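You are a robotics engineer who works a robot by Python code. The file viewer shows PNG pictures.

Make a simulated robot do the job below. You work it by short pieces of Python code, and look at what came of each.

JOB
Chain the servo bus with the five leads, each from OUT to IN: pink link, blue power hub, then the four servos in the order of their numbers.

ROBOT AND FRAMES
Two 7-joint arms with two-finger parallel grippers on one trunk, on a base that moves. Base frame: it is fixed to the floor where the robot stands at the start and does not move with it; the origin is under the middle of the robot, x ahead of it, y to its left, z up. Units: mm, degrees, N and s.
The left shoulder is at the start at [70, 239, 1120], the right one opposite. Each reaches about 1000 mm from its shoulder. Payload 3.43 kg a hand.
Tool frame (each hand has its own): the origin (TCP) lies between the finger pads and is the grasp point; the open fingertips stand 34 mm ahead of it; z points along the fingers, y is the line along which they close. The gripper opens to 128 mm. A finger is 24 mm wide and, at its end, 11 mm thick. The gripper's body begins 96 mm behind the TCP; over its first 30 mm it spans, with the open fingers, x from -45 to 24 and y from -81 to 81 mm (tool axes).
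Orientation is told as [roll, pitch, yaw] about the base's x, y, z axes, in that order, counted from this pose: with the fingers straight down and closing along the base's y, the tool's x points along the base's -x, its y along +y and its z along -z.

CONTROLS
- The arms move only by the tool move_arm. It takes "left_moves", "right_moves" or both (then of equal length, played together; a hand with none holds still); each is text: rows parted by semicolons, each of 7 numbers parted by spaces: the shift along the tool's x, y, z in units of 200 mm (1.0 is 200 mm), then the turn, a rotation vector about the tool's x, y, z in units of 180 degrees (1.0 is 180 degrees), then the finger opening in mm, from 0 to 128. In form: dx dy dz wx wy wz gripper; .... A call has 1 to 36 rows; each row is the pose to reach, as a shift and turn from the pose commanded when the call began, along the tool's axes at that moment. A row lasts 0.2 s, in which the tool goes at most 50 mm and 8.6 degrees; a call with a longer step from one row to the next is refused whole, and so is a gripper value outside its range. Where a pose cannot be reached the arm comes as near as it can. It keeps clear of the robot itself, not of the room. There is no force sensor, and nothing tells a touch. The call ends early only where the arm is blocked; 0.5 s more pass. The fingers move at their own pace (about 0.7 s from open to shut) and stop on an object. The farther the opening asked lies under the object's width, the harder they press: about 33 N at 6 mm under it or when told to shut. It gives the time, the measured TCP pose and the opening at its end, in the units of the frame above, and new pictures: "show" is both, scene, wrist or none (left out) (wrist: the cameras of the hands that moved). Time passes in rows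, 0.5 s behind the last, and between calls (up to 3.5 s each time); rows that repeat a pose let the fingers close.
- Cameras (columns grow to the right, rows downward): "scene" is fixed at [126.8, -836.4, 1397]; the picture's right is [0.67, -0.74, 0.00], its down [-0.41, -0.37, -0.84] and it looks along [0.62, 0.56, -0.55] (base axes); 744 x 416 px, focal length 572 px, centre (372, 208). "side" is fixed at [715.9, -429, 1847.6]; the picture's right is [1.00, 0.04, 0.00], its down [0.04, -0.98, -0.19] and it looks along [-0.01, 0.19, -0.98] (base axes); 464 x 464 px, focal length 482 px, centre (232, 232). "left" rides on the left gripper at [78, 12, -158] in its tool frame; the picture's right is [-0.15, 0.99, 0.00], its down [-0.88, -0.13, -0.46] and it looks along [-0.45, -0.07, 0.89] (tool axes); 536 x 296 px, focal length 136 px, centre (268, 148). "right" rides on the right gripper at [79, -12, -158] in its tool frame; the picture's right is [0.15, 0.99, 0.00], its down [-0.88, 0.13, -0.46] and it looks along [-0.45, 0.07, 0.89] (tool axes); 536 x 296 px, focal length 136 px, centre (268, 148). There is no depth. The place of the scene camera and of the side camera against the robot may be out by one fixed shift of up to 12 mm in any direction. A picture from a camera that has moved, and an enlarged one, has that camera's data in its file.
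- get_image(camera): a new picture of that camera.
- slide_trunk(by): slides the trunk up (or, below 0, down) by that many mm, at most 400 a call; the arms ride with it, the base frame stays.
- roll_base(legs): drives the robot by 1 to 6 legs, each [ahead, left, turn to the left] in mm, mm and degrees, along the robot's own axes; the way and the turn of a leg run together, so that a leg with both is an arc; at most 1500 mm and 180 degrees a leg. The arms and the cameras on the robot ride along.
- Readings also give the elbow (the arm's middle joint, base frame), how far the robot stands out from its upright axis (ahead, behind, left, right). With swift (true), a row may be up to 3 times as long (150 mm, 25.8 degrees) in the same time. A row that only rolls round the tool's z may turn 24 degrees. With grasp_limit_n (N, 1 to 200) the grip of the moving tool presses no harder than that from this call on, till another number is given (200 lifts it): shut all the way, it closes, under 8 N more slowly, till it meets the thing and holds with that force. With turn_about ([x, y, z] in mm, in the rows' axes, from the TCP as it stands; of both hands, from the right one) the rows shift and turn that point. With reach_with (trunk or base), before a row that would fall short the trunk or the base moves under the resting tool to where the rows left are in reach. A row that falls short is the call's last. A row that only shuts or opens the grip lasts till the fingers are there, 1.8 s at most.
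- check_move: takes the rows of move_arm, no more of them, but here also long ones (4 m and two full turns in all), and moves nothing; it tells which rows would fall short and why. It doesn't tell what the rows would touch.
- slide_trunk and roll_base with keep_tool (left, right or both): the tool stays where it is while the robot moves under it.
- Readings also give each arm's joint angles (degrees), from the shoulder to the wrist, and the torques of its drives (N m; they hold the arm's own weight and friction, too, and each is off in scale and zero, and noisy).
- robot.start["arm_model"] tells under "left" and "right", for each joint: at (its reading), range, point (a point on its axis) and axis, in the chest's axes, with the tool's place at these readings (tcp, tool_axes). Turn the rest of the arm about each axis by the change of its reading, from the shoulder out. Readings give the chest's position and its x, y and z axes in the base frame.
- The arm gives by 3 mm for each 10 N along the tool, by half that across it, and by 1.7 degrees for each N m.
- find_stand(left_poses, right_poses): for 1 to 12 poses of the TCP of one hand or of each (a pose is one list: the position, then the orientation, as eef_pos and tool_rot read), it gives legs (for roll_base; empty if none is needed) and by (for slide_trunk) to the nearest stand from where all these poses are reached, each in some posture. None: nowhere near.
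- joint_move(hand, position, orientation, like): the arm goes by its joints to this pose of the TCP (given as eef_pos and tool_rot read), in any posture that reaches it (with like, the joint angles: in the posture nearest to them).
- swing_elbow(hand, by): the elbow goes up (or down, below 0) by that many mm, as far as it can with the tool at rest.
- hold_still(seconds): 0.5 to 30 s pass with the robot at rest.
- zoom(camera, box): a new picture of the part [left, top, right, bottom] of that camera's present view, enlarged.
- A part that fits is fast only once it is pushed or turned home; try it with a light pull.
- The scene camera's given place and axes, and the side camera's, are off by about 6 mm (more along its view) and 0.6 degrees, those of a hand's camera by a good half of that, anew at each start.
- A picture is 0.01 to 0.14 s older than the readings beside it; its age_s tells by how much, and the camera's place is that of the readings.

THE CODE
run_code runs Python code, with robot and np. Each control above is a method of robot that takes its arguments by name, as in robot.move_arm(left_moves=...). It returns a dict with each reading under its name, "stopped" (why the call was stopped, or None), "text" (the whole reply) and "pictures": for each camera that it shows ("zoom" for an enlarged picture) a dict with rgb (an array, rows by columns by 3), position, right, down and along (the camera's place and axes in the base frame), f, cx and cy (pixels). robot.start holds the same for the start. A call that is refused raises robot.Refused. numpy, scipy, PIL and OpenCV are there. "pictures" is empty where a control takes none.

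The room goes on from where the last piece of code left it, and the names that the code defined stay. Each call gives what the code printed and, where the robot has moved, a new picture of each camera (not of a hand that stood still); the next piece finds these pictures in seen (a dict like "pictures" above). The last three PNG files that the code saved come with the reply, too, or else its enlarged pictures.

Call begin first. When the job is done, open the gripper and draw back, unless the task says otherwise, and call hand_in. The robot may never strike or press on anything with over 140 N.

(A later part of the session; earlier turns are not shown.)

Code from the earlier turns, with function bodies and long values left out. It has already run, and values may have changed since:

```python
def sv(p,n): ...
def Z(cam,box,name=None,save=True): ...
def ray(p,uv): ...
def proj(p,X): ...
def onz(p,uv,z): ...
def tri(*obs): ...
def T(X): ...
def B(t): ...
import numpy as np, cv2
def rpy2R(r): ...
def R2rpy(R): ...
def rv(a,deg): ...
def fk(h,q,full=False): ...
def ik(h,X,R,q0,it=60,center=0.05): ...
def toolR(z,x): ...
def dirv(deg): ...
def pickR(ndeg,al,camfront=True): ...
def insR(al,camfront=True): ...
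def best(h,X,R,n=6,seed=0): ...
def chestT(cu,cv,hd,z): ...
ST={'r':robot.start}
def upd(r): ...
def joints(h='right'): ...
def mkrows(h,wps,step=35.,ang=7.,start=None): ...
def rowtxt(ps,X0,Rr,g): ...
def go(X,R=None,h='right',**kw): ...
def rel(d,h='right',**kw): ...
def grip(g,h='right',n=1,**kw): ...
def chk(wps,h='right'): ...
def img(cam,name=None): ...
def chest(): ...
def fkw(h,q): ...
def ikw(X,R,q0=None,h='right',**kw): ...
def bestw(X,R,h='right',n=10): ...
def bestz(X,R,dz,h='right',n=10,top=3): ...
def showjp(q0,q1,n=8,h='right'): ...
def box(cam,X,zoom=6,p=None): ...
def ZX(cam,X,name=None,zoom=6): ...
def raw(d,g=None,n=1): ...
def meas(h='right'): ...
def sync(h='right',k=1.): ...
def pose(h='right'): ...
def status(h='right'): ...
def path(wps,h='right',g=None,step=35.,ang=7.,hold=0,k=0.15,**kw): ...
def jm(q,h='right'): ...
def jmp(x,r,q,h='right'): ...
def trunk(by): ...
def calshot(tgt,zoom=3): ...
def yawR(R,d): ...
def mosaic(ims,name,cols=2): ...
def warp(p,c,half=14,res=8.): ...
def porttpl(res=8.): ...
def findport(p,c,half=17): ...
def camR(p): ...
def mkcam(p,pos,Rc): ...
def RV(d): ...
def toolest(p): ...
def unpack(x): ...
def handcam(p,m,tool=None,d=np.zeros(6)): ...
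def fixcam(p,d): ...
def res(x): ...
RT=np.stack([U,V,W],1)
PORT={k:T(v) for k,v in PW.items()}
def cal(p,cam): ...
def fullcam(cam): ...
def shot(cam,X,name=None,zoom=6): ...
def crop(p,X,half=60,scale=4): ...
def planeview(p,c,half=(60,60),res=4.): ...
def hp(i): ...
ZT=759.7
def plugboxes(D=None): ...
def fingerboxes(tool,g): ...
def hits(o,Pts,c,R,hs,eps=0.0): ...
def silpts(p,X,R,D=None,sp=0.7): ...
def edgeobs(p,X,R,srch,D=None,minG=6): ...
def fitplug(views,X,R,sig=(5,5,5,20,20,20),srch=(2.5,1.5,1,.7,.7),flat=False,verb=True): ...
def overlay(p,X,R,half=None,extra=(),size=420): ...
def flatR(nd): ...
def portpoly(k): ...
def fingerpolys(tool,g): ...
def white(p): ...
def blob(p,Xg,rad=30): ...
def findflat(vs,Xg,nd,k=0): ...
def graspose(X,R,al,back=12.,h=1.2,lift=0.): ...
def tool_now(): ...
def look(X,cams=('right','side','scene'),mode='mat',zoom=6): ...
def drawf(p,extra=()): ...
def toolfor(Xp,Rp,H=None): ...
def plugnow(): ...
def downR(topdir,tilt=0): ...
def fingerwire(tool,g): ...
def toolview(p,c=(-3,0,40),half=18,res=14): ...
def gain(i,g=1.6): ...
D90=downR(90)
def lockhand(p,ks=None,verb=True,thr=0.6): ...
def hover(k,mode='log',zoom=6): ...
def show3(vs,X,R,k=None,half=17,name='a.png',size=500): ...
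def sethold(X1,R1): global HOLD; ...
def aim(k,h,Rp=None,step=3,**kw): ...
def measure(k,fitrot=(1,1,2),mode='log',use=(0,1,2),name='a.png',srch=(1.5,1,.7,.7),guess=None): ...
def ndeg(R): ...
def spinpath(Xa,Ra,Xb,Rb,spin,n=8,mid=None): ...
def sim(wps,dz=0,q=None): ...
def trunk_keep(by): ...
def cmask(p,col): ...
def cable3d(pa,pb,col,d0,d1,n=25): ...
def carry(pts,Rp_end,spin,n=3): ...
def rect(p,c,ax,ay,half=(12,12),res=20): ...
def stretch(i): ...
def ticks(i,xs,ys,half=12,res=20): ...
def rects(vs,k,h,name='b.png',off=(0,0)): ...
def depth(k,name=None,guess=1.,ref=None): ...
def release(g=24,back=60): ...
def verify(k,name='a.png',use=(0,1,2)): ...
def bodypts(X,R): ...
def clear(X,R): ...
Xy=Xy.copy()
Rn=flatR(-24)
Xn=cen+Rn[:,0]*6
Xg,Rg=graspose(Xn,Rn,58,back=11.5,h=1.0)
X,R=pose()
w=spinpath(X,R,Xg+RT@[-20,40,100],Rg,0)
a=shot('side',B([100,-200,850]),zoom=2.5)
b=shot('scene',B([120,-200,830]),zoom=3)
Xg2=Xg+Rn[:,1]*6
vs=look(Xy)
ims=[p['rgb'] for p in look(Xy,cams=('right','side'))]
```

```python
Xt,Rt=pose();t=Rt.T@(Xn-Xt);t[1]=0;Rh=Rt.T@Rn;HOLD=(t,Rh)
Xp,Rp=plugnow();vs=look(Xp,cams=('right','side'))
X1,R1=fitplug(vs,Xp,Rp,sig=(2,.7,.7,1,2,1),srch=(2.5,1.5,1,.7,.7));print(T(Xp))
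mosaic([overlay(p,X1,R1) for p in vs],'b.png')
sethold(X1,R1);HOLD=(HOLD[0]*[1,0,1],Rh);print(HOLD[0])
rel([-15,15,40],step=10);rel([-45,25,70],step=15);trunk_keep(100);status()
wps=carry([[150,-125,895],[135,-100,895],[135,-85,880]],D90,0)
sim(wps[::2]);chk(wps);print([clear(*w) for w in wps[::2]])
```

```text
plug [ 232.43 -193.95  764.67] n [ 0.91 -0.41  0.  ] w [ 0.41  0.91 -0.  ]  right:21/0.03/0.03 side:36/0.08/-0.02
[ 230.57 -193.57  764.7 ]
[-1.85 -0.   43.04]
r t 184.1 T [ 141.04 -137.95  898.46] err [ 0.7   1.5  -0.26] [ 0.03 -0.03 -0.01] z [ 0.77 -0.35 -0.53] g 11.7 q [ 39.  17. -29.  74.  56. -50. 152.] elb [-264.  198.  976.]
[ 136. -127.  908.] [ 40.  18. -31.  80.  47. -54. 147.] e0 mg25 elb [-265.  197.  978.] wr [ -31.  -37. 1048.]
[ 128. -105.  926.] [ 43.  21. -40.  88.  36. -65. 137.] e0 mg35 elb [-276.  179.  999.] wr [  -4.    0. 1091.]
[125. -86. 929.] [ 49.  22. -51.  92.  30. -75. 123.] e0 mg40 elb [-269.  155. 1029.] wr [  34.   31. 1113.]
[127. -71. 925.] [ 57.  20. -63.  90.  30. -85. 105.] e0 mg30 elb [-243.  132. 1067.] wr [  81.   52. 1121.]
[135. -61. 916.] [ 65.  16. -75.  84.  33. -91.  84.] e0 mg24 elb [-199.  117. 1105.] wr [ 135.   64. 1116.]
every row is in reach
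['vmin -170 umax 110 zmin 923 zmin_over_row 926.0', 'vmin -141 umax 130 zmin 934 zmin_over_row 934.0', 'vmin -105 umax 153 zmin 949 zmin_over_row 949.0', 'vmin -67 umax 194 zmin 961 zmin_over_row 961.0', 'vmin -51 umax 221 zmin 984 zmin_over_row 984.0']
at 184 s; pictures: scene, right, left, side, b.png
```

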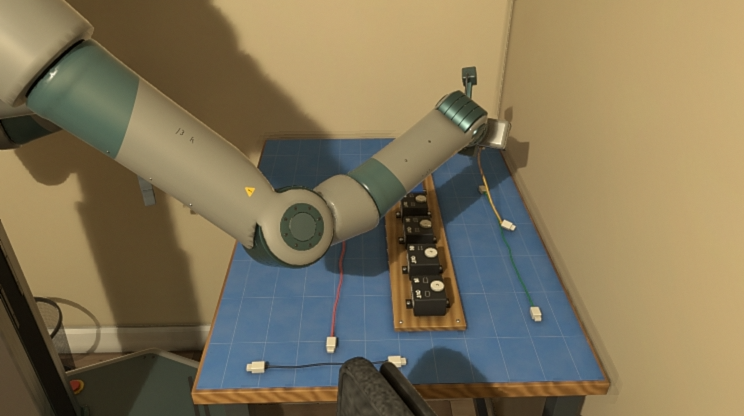

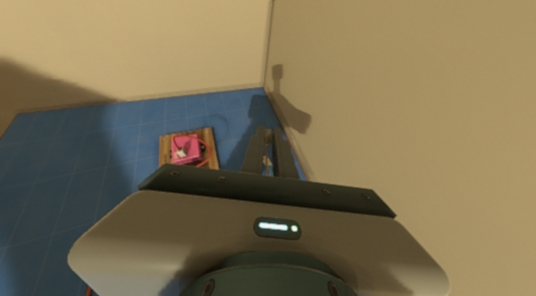

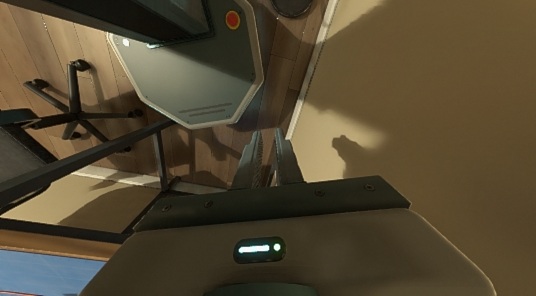

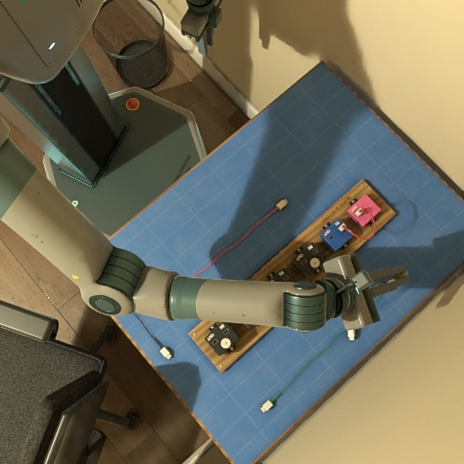

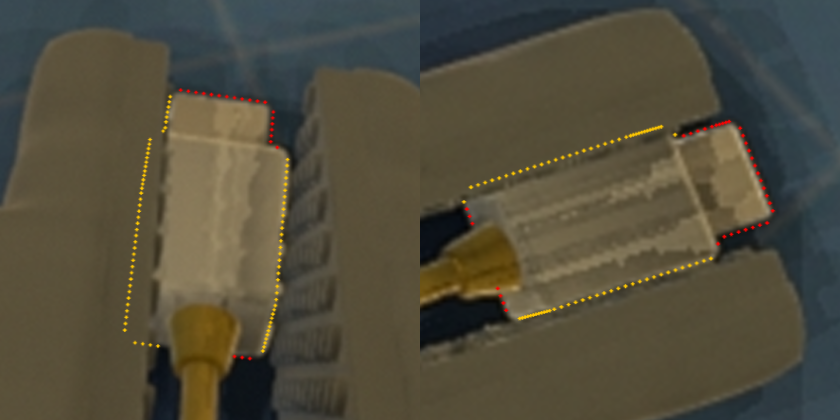

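```python
path(wps,step=15,ang=5);status()
upd(robot.hold_still(seconds=10))
a=shot('scene',B([130,-110,830]),zoom=4);b=shot('side',B([130,-110,830]),zoom=4)
mosaic([a['rgb'],b['rgb']],'a.png')
```

```text
r t 192.3 T [135.22 -60.68 915.64] err [ 1.25 -0.16  0.56] [-0.12  0.01 -0.17] z [-0.   -0.53 -0.85] g 11.7 q [ 66.  16. -79.  85.  35. -91.  87.] elb [-199.  109. 1117.]
at 202 s; pictures: scene, right, side, a.png
```

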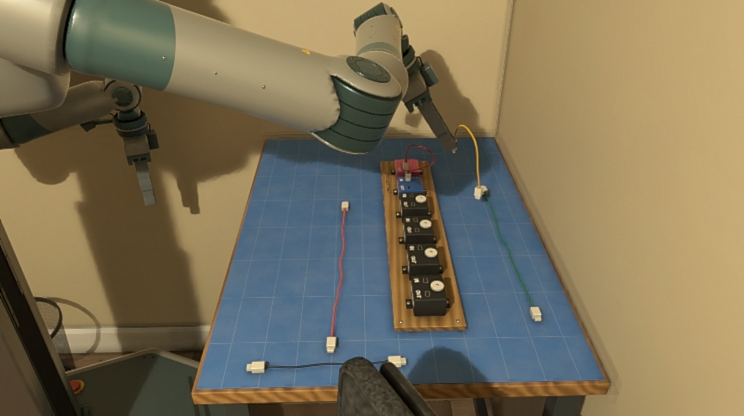

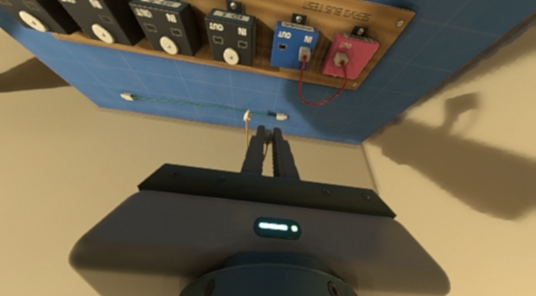

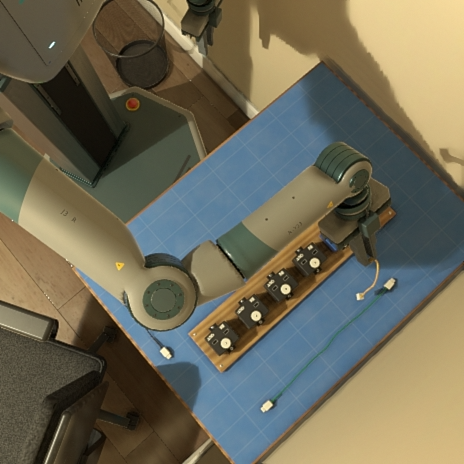

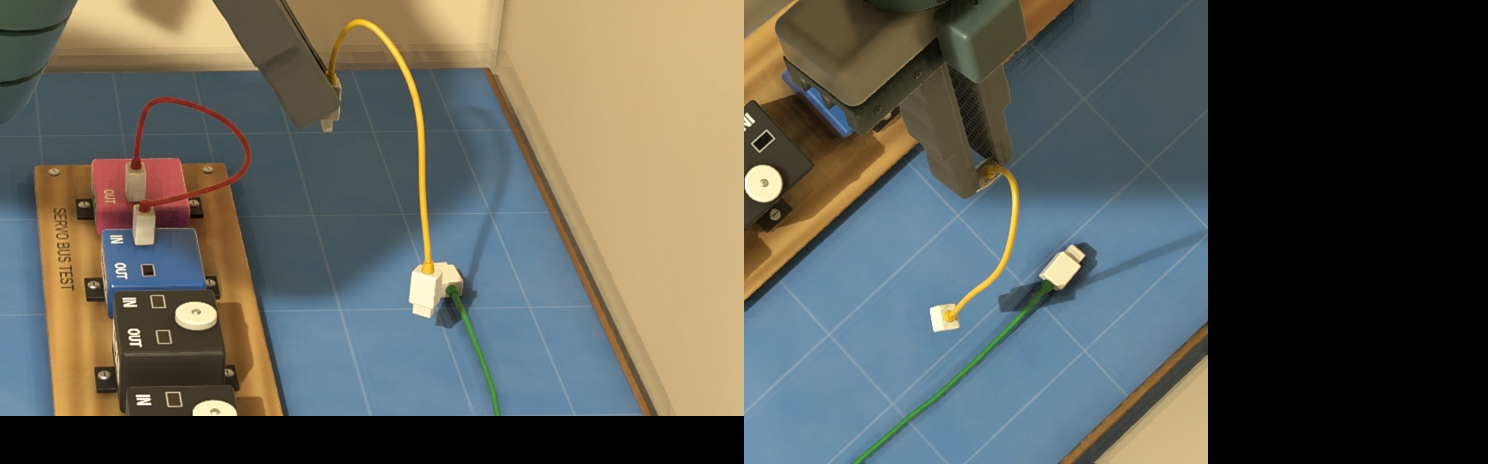

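```python
X2,e=tri((a,(425,290)),(b,(944-744,318)));print(T(X2),e)
def hangfit(Xc,cams=('right','side','scene'),yaws=range(0,180,30),R0f=None):
    vs=look(Xc,cams=cams);out=[]
    for y in yaws:
        R=downR(y) if R0f is None else R0f(y)
        X,R=fitplug(vs,Xc+R[:,0]*7,R,sig=(4,4,4,25,12,12),srch=(3,2,1.2,.7),verb=False)
        sc=0
        for p in vs:
            S,uv,n2,w,s=edgeobs(p,X,R,1.)
            if len(S): sc+=(w*np.exp(-(((proj(p,X+S[:,:3]@R.T)-uv)*n2).sum(1)/s/0.3)**2)).sum()
        out.append((sc,X,R))
    out.sort(key=lambda o:-o[0]);sc,X,R=out[0]
    print([round(o[0]) for o in out],T(X),'n',R[:,0]@RT,'normal',R[:,2]@RT,np.degrees(np.arctan2((R[:,2]@RT)[1],(R[:,2]@RT)[0])))
    show3(vs,X,R,half=20,size=400);return X,R
X2,R2=hangfit(X2)
```

```text
[  91.8  -132.71  805.82] [0.24 0.24]
[224, 223, 101, 96, 86, 79] [  91.49 -132.84  799.17] n [-0.01 -0.   -1.  ] normal [-0.82  0.58  0.01] 144.75939147929031
at 202 s; pictures: a.png
```

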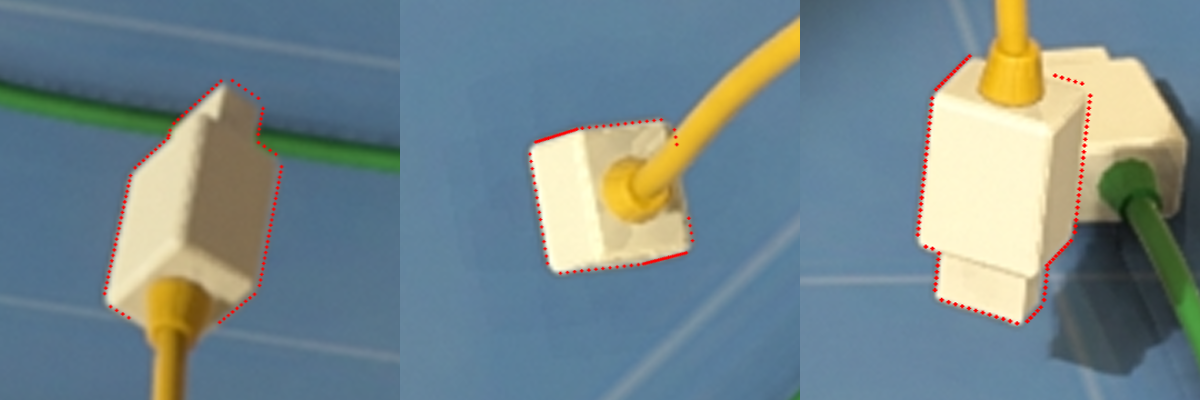

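```python
path([toolfor(B(p),D90) for p in ([175,-92,875],[175,-92,858])],step=6);upd(robot.hold_still(seconds=1.5))
ims=[shot('scene',B([130,-90,810]),zoom=5)['rgb']]
path([toolfor(B(p),D90) for p in ([172,-90,846],[145,-68,838],[122,-40,832])],step=5);status()
ims.append(shot('scene',B([130,-90,810]),zoom=5)['rgb'])
path([toolfor(B(p),D90) for p in ([128,-15,826],[136,0,815])],step=5);status()
ims+=[shot('scene',B([130,-70,810]),zoom=5)['rgb'],shot('side',B([130,-70,810]),zoom=5)['rgb']]
mosaic(ims,'a.png')
```

```text
r t 210.7 T [122.27 -15.7  867.46] err [ 1.52 -0.26 -0.46] [-0.21  0.08 -0.13] z [-0.   -0.53 -0.85] g 11.6 q [ 62.  18. -82.  91.  31. -91.  93.] elb [-215.  124. 1086.]
r t 213.3 T [136.08  24.52 850.48] err [ 0.44  0.95 -0.38] [-0.29  0.01 -0.17] z [-0.   -0.53 -0.85] g 11.6 q [ 60.  15. -83.  93.  29. -94.  97.] elb [-200.  133. 1072.]
at 213 s; pictures: scene, right, side, a.png
```

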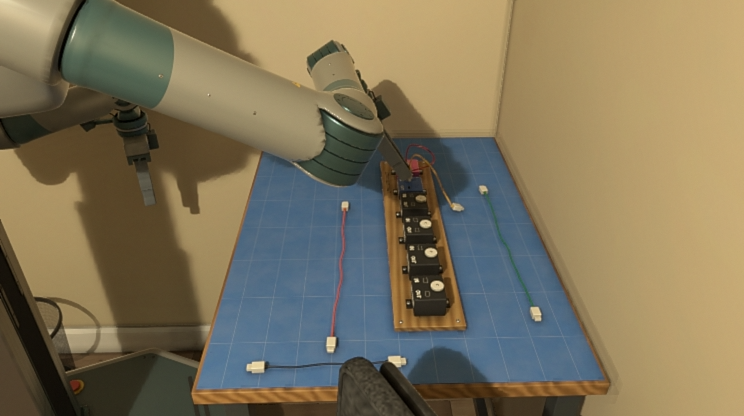

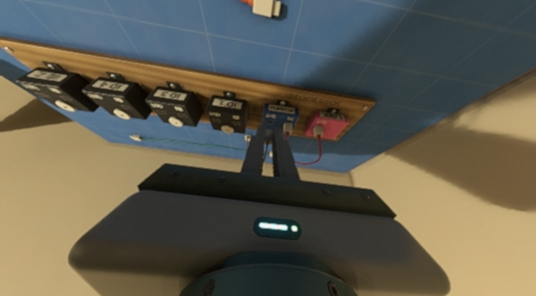

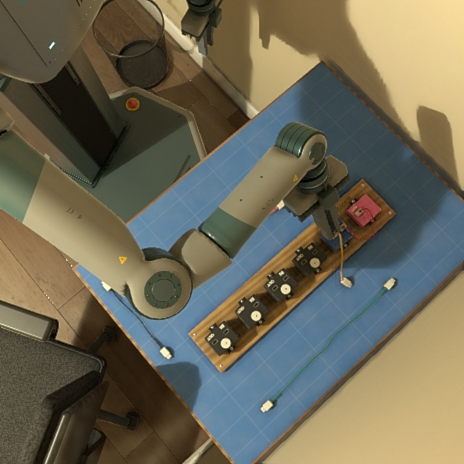

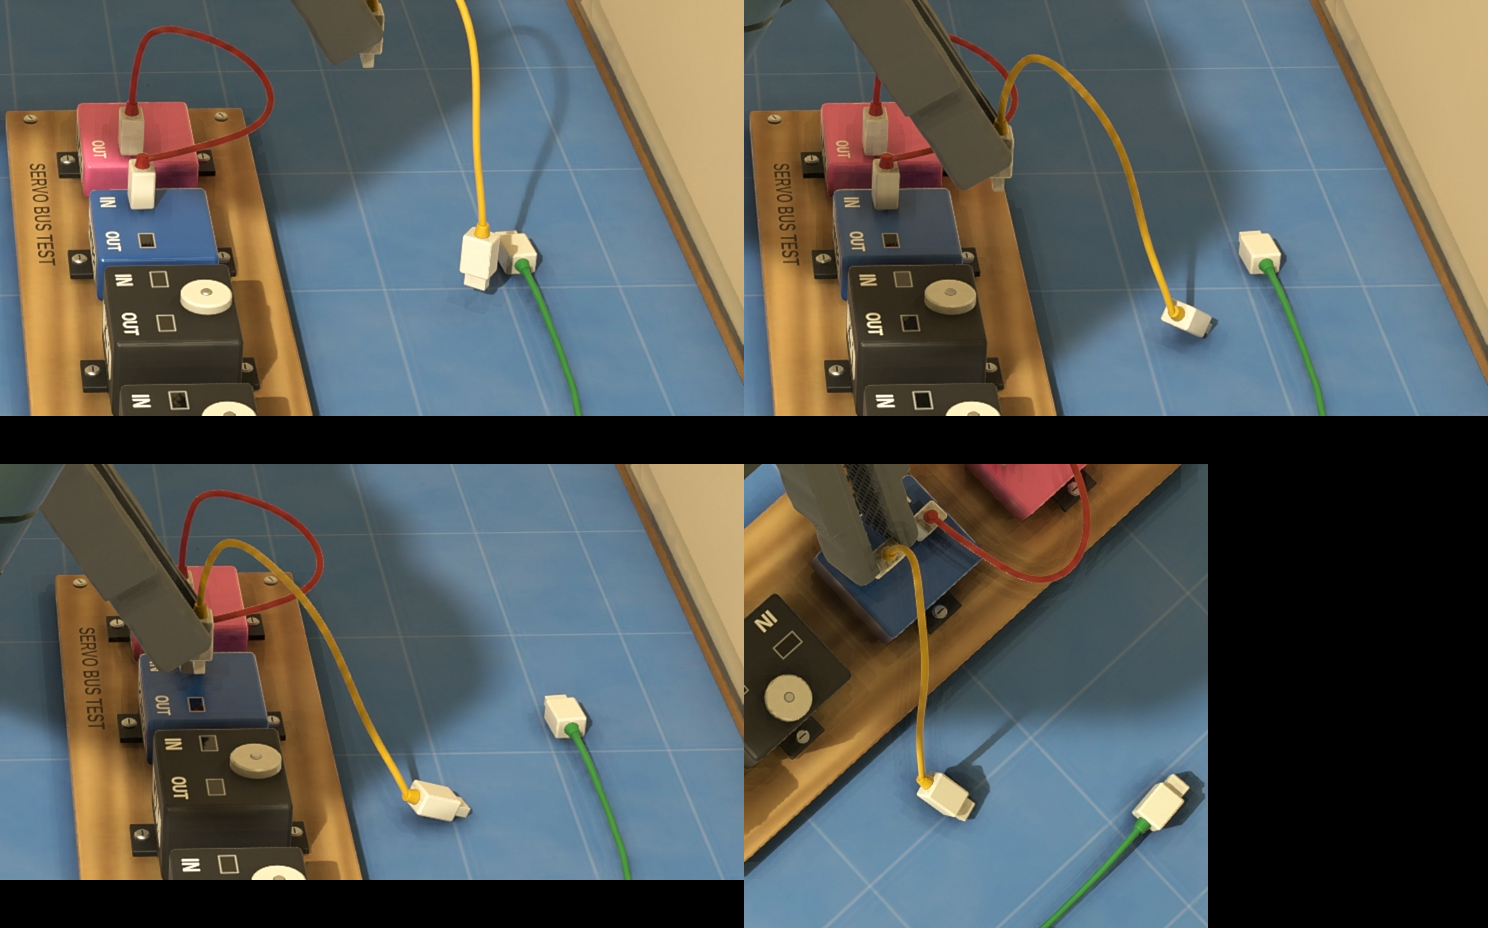

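```python
aim('H_out',16,step=4);aim('H_out',10);status()
X1,R1=measure('H_out',fitrot=(.5,.5,3),srch=(2.5,1.5,1,.7,.7));rects(ST['vs'],'H_out',10)
```

```text
r t 215.4 T [138.08  24.35 837.23] err [0.18 2.36 1.17] [-0.25  0.1  -0.06] z [-0.   -0.53 -0.85] g 11.6 q [ 59.  15. -84.  91.  28. -93.  97.] elb [-199.  139. 1062.]
lock [('A_in', 0.77)] tool-cmd [1.24 0.62 0.67] res 0.027
plug [139.17   0.29 802.92] n [-0.02 -0.   -1.  ] w [-1.    0.01  0.02]  right:20/0.11/-0.04 side:52/0.20/-0.16 scene:66/0.11/0.03
cmd [ 0.  0. 10.] offset [ 1.09  0.29 11.23] tip [0.95 0.26 4.23] tq [24.95, -2.58, 8.06, 4.56, -0.69, -0.07, 0.04]
at 215 s; pictures: scene, right, side, a.png, b.png
```

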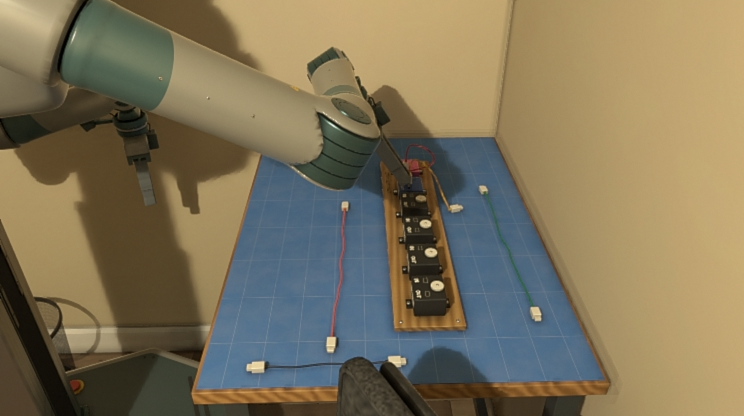

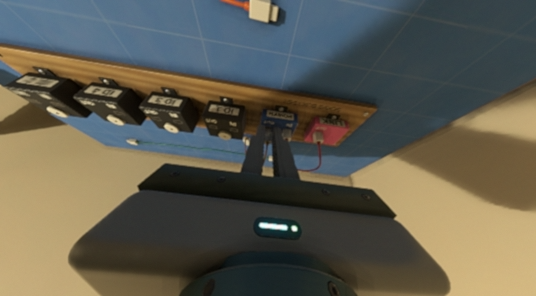

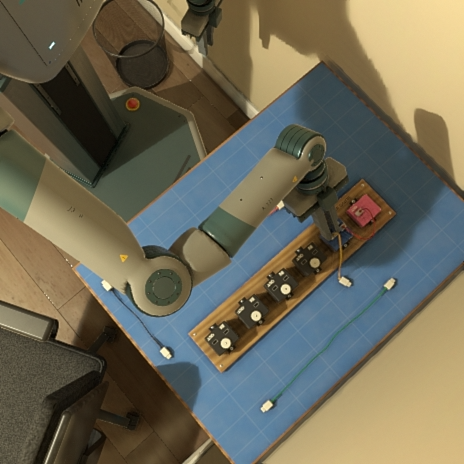

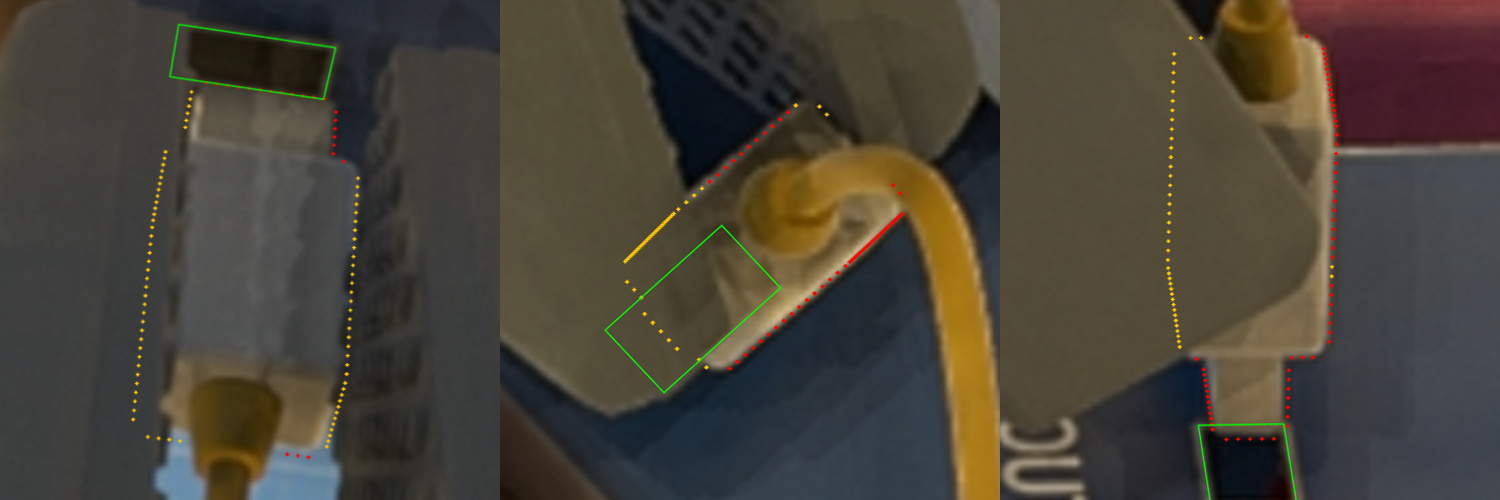

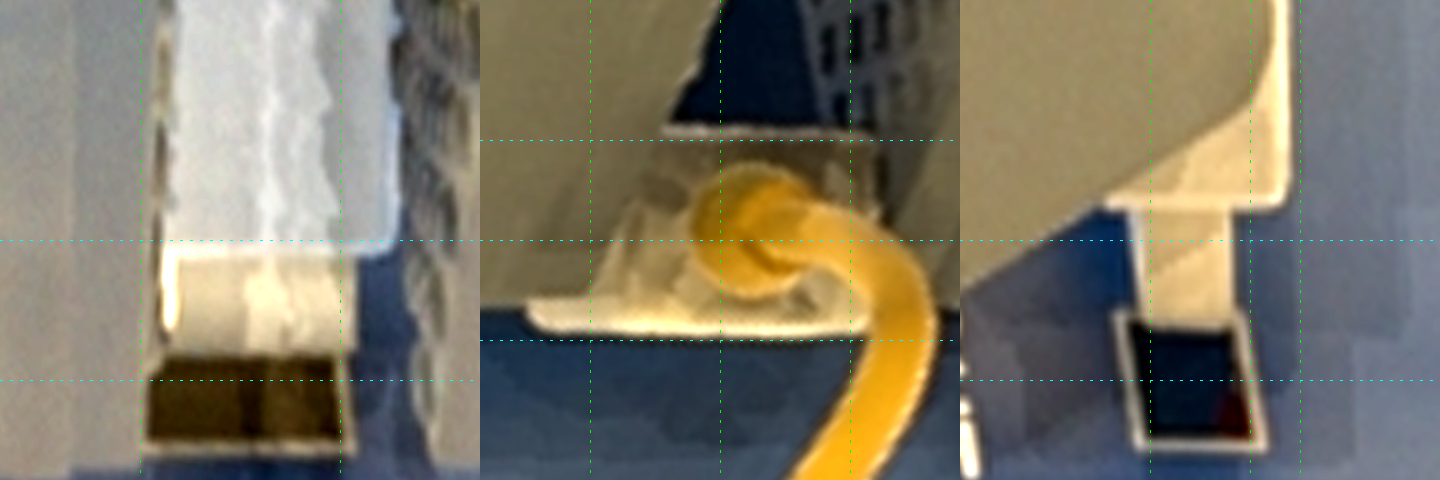

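```python
def corr(k,off,h,name='b.png'):
    """the plug was read at `off` from the port: aim it at height h and show it"""
    Xp,Rp=plugnow();sethold(B(PORT[k]+off),Rp);aim(k,h,Rp)
    vs,_,_=hover(k);rects(vs,k,h,name);ST['vs']=vs
corr('H_out',[1.0,0.55,11.9],8)
```

```text
lock [('A_in', 0.76)] tool-cmd [0.63 0.69 0.17] res 0.03
at 216 s; pictures: scene, right, side, b.png
```

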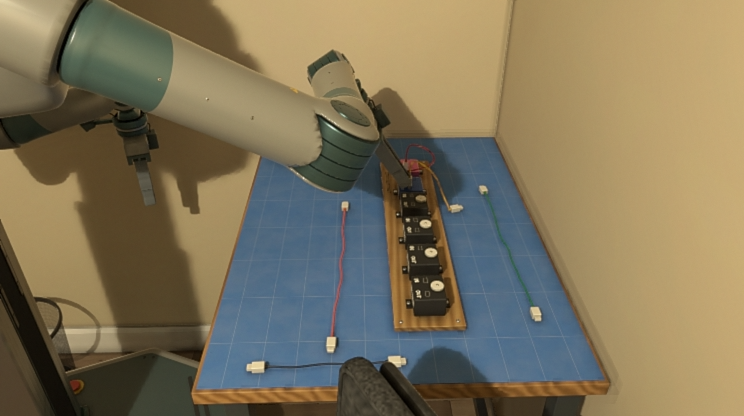

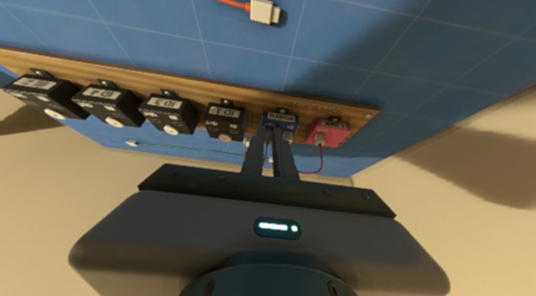

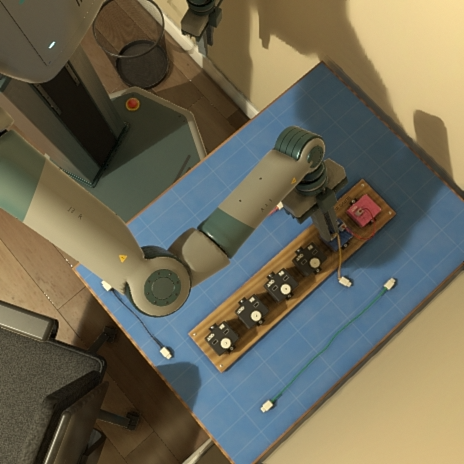

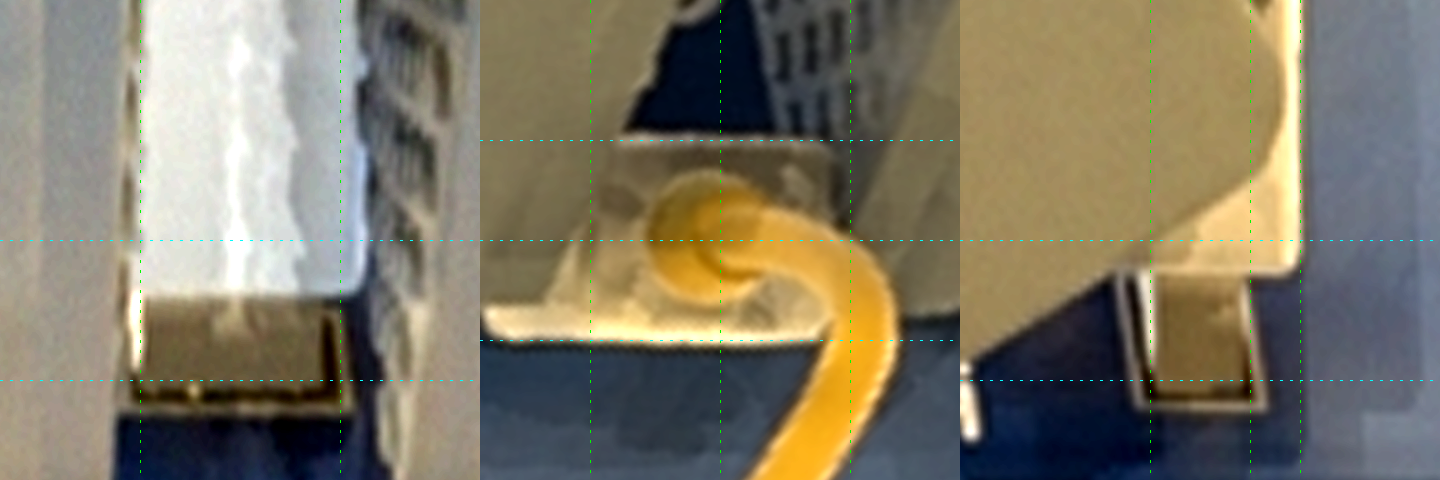

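```python
rel([0.35,0,0],k=0);rel([0,0,-4],step=1,k=0)
vs,_,_=hover('H_out');rects(vs,'H_out',5,'a.png');print(ST['r']['right_joint torques'])
rel([0,0,-6],step=1,k=0)
depth('H_out','b.png');status()
```

```text
lock [('A_in', 0.68)] tool-cmd [ 0.75 -0.21  1.98] res 0.045
[22.58, -0.9, 7.18, 3.25, -0.52, 0.33, 0.19]
lock [('A_in', 0.64)] tool-cmd [ 0.94 -0.47  3.89] res 0.087
tq [22.05, -2.22, 6.9, 2.42, -0.35, 0.76, 0.0] lag [-0.63  1.67  4.97]
r t 219.2 T [137.43  23.8  823.33] err [-0.63  1.67  4.97] [-0.05  0.27  0.14] z [-0.   -0.53 -0.85] g 11.6 q [ 58.  15. -84.  90.  28. -92.  96.] elb [-199.  139. 1061.]
at 219 s; pictures: scene, right, side, a.png, b.png
```

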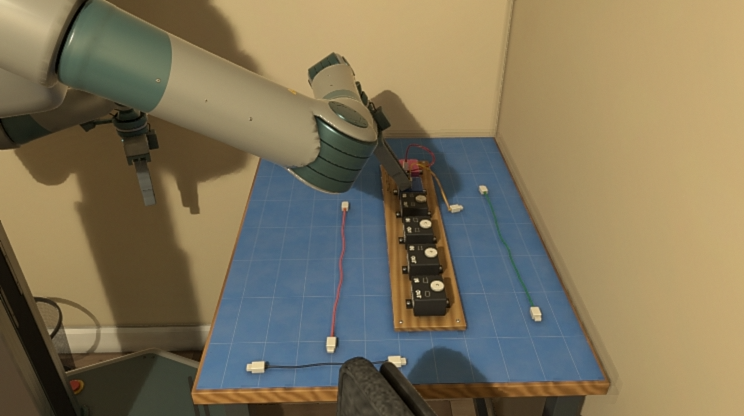

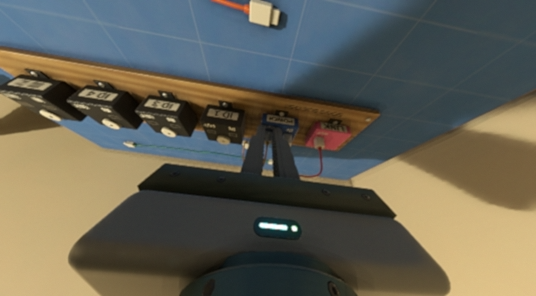

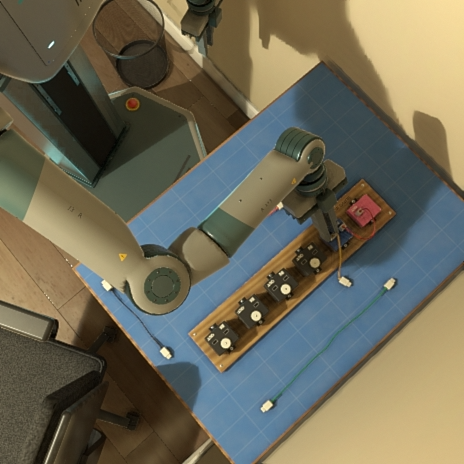

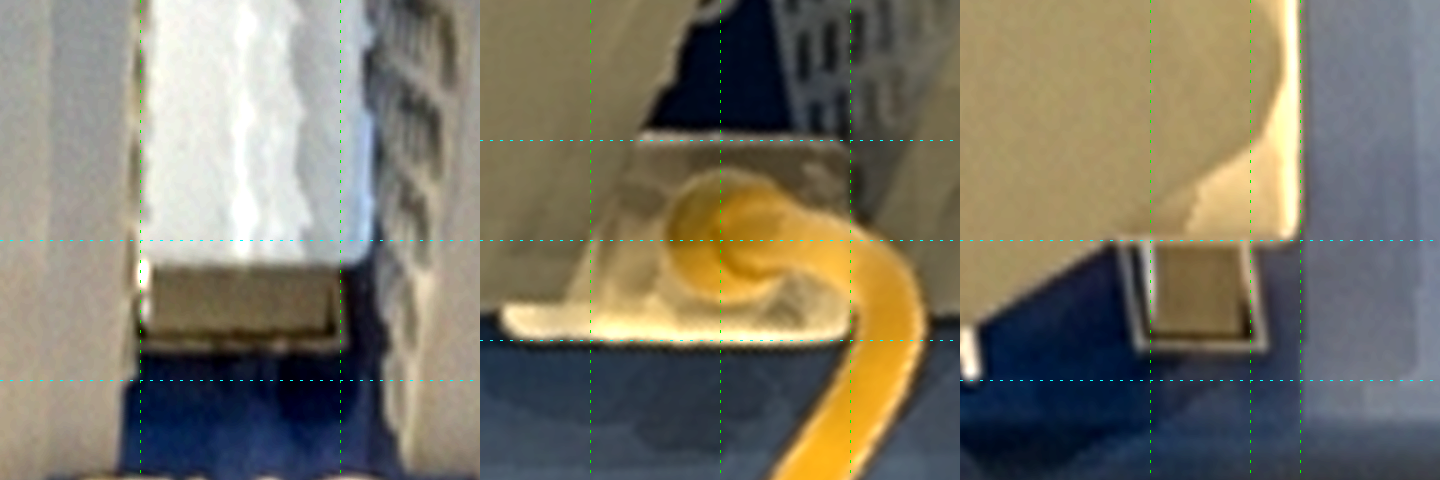

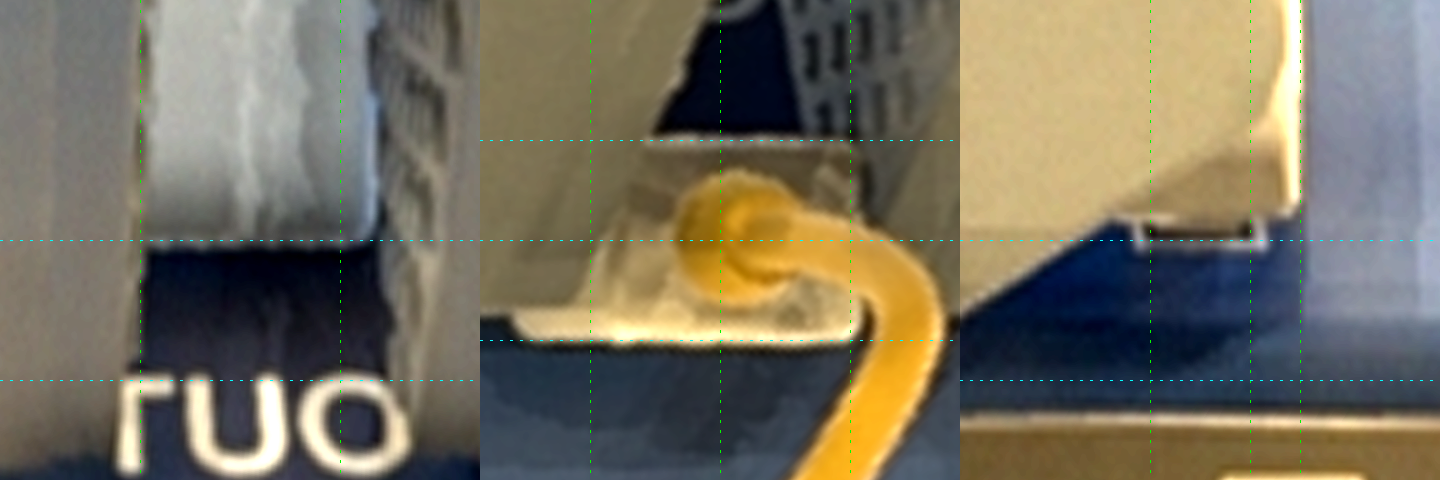

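```python
def seat(k,lag,h,up=4.,dv=-2.,g=19):
    rel([0,0,lag],step=2,k=0);grip(g);rel([0,dv,up],step=2,k=0);grip(0)
    rel([0,0,-(h+9)],step=1.5,k=0);depth(k,'a.png')
    rel([0,0,9],step=2,k=0);rel([0,0,2.2],step=1,k=0);depth(k,'b.png');status()
seat('H_out',3.4,1.8)
```

```text
no ports
tq [15.26, -1.62, 2.6, 2.36, 1.53, 1.04, 0.09] lag [1.14 1.03 8.87]
lock [('A_in', 0.83)] tool-cmd [ 1.08  0.43 -1.22] res 0.048
tq [26.88, -2.67, 9.13, 5.57, -0.54, -0.69, 0.06] lag [ 0.79  0.95 -0.13]
r t 225.7 T [137.43  21.8  831.13] err [ 0.79  0.95 -0.13] [0.05 0.1  0.24] z [-0.   -0.53 -0.85] g 11.8 q [ 58.  15. -84.  90.  28. -91.  96.] elb [-200.  141. 1064.]
at 226 s; pictures: scene, side, a.png, b.png
```

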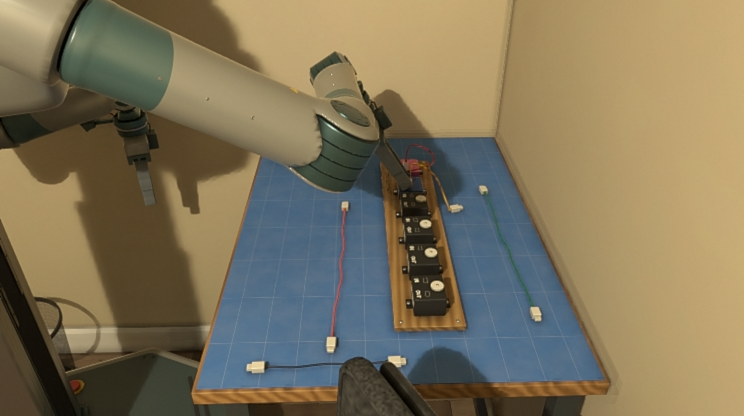

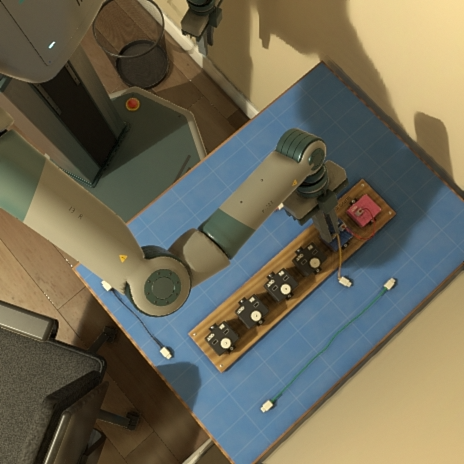

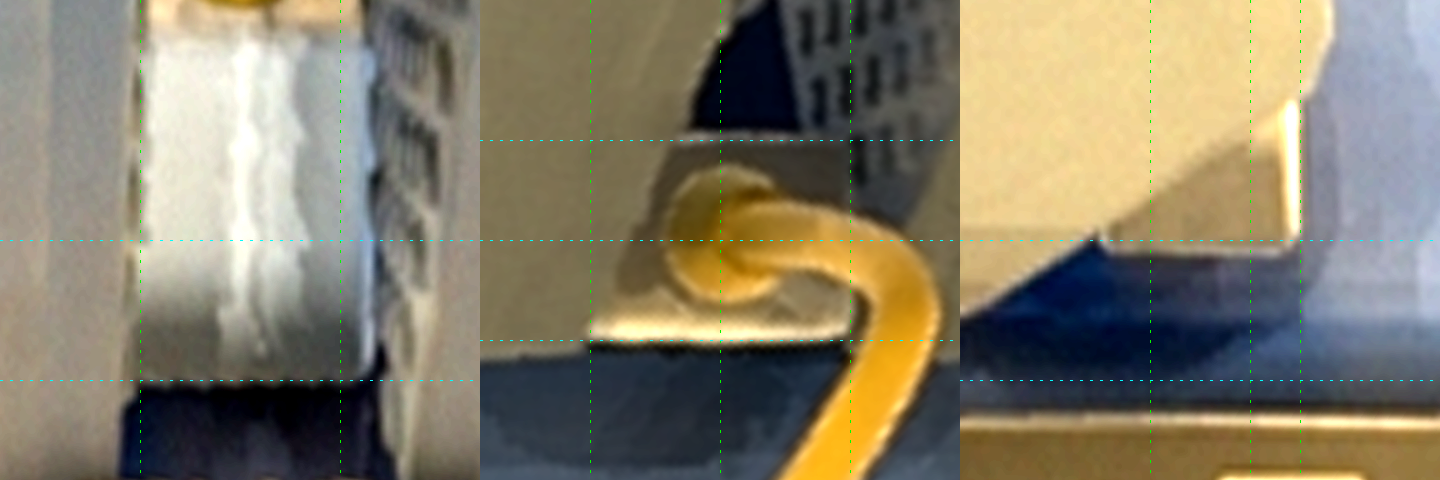

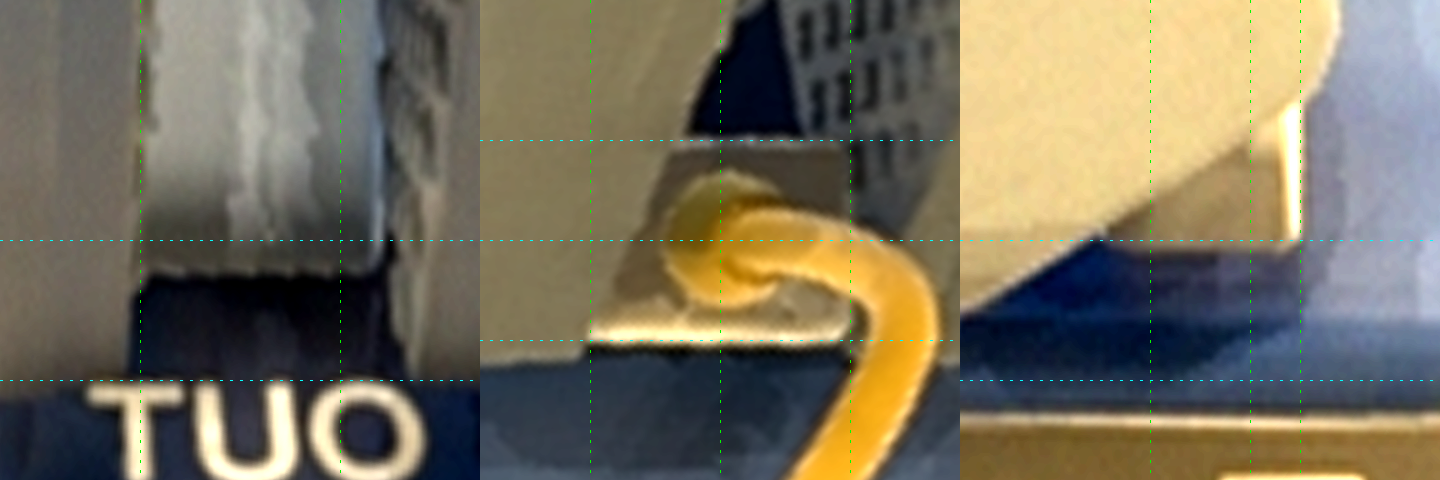

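```python
release(g=20);verify('H_out')
v2=look(B([75,-95,765]),cams=('side','scene'))
X2,R2=findflat(v2,[75,-95],-90)
mosaic([overlay(p,X2,R2,half=40) for p in v2],'b.png')
```

```text
r t 229.5 T [137.45  53.64 884.89] err [ 0.1   0.49 -0.89] [-0.04 -0.21  0.05] z [ 0.   -0.53 -0.85] g 20.0 q [  61.   15.  -82.  100.   30. -100.   99.] elb [-200.  129. 1074.]
lock [('A_in', 0.83)] tool-cmd [-0.15  0.13 -0.59] res 0.021
plug [138.32  -0.08 791.35] n [-0.02 -0.01 -1.  ] w [-1.    0.03  0.01]  right:77/0.12/-0.12 side:83/0.11/-0.11 scene:74/0.08/-0.08
H_out [ 0.25 -0.08 -0.34]
plug [101.06 -99.25 764.31] n [ 0.28 -0.96 -0.01] w [ 0.96  0.28 -0.01]  side:111/0.05/-0.04 scene:100/0.03/0.02
at 230 s; pictures: scene, right, side, a.png, b.png
```

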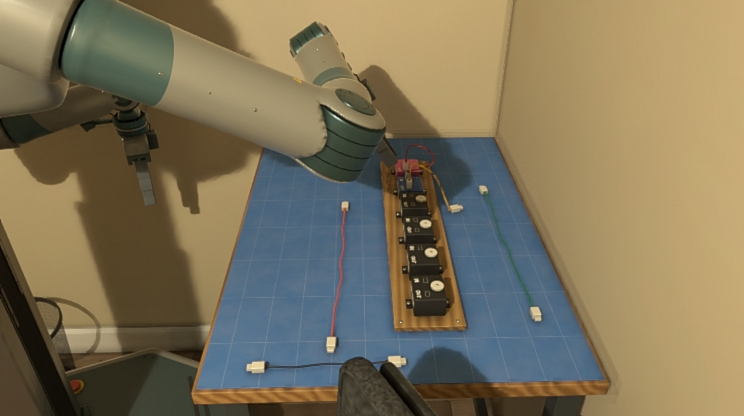

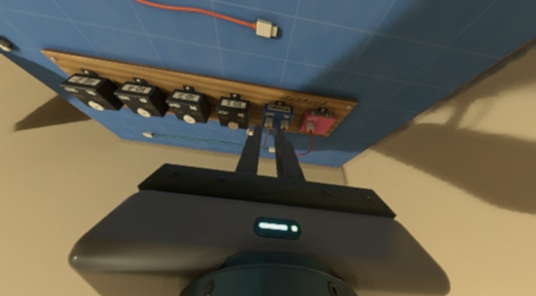

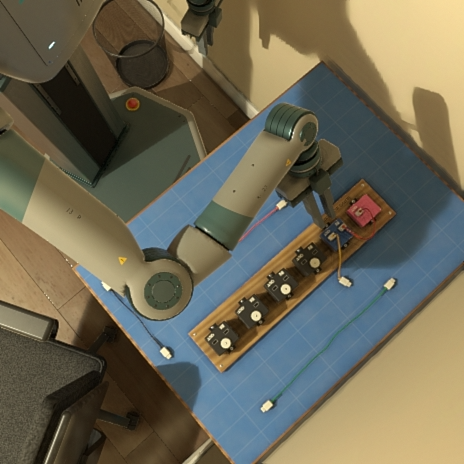

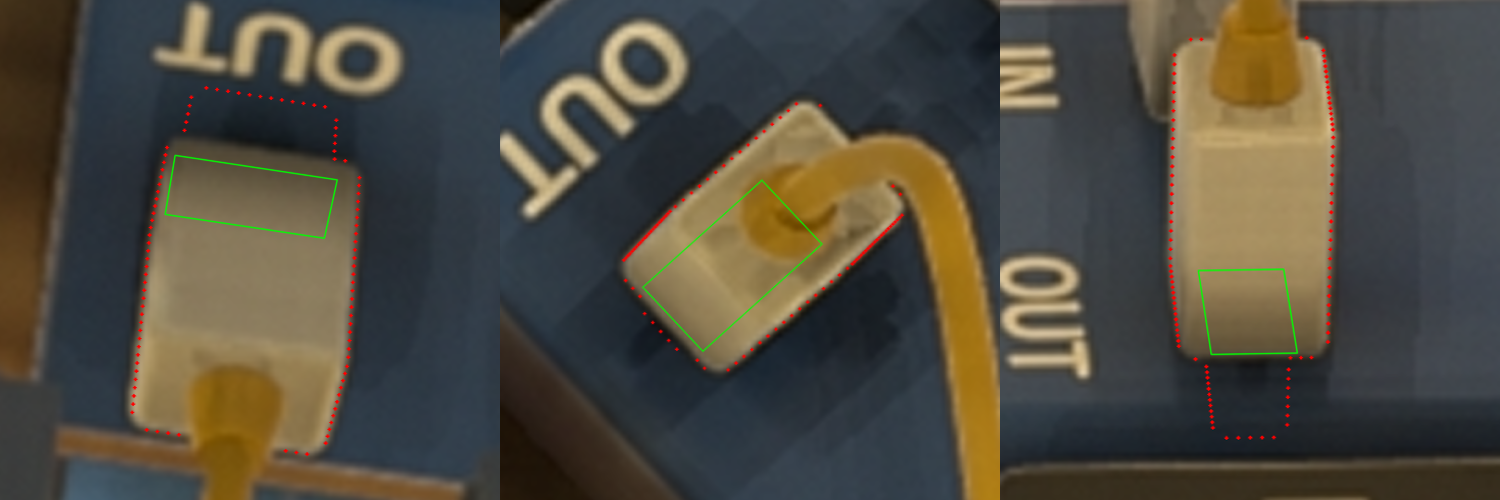

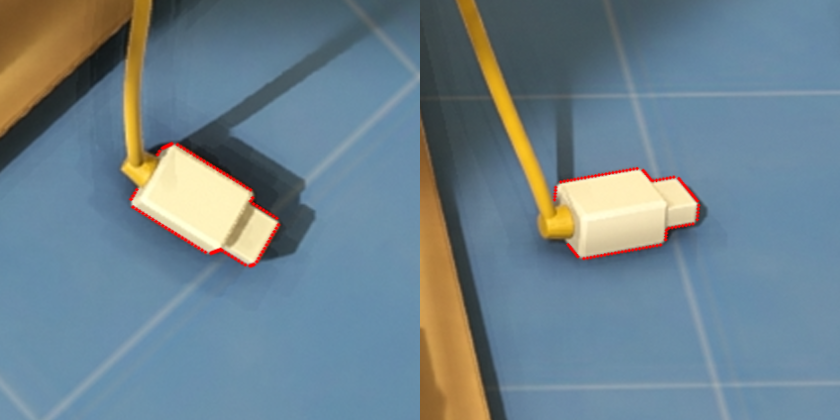

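```python
R2f=flatR(ndeg(R2));X2[2]=ZT+5
a=shot('side',B([115,-50,810]));b=shot('scene',B([115,-50,810]))
C=cable3d(a,b,'yel',950,1150);C=C[np.argsort(T(C)[:,1])]
for al in (38,50):
    Xg,Rg=graspose(X2,R2f,al,back=16.3 if al==38 else 13.5,h=1.0);print(al,clear(Xg,Rg))
    for c in C: print(T(c).round(),' tool:',(Rg.T@(c-Xg)).round())
mosaic([a['rgb'],b['rgb']],'a.png')
```

```text
38 vmin -66 umax 165 zmin 841 zmin_over_row 841.0
[ 95. -76. 773.]  tool: [-10.  -1.  19.]
[ 96. -71. 784.]  tool: [-7. -3.  8.]
[ 97. -67. 794.]  tool: [-4. -5. -2.]
[ 98. -62. 805.]  tool: [ -0.  -7. -13.]
[100. -59. 814.]  tool: [  3. -10. -22.]
[102. -55. 822.]  tool: [  6. -13. -31.]
[104. -52. 829.]  tool: [  7. -16. -37.]
[107. -48. 834.]  tool: [  8. -20. -43.]
[109. -44. 838.]  tool: [  9. -23. -48.]
[112. -41. 841.]  tool: [  8. -27. -52.]
[114. -37. 844.]  tool: [  8. -30. -56.]
[117. -32. 846.]  tool: [  6. -34. -61.]
[120. -28. 848.]  tool: [  4. -38. -64.]
[123. -24. 849.]  tool: [  3. -42. -67.]
[126. -20. 850.]  tool: [  1. -46. -69.]
[128. -16. 850.]  tool: [ -1. -49. -71.]
[131. -11. 850.]  tool: [ -4. -53. -73.]
[135.  -7. 848.]  tool: [ -8. -58. -74.]
[146.  -1. 806.]  tool: [-36. -70. -42.]
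[137.   0. 812.]  tool: [-35. -62. -49.]
50 vmin -37 umax 159 zmin 817 zmin_over_row 817.0
[ 95. -76. 773.]  tool: [-9. -1. 18.]
[ 96. -71. 784.]  tool: [-4. -3.  7.]
[ 97. -67. 794.]  tool: [ 2. -5. -2.]
[ 98. -62. 805.]  tool: [  7.  -7. -12.]
[100. -59. 814.]  tool: [ 12. -10. -19.]
[102. -55. 822.]  tool: [ 17. -13. -28.]
[104. -52. 829.]  tool: [ 20. -16. -34.]
[107. -48. 834.]  tool: [ 22. -20. -39.]
[109. -44. 838.]  tool: [ 23. -23. -44.]
[112. -41. 841.]  tool: [ 24. -27. -48.]
[114. -37. 844.]  tool: [ 24. -30. -52.]
[117. -32. 846.]  tool: [ 24. -34. -57.]
[120. -28. 848.]  tool: [ 23. -38. -60.]
[123. -24. 849.]  tool: [ 21. -42. -64.]
[126. -20. 850.]  tool: [ 20. -46. -66.]
[128. -16. 850.]  tool: [ 19. -49. -69.]
[131. -11. 850.]  tool: [ 16. -53. -72.]
[135.  -7. 848.]  tool: [ 13. -58. -73.]
[146.  -1. 806.]  tool: [-21. -70. -47.]
[137.   0. 812.]  tool: [-19. -62. -54.]
at 230 s; pictures: a.png
```

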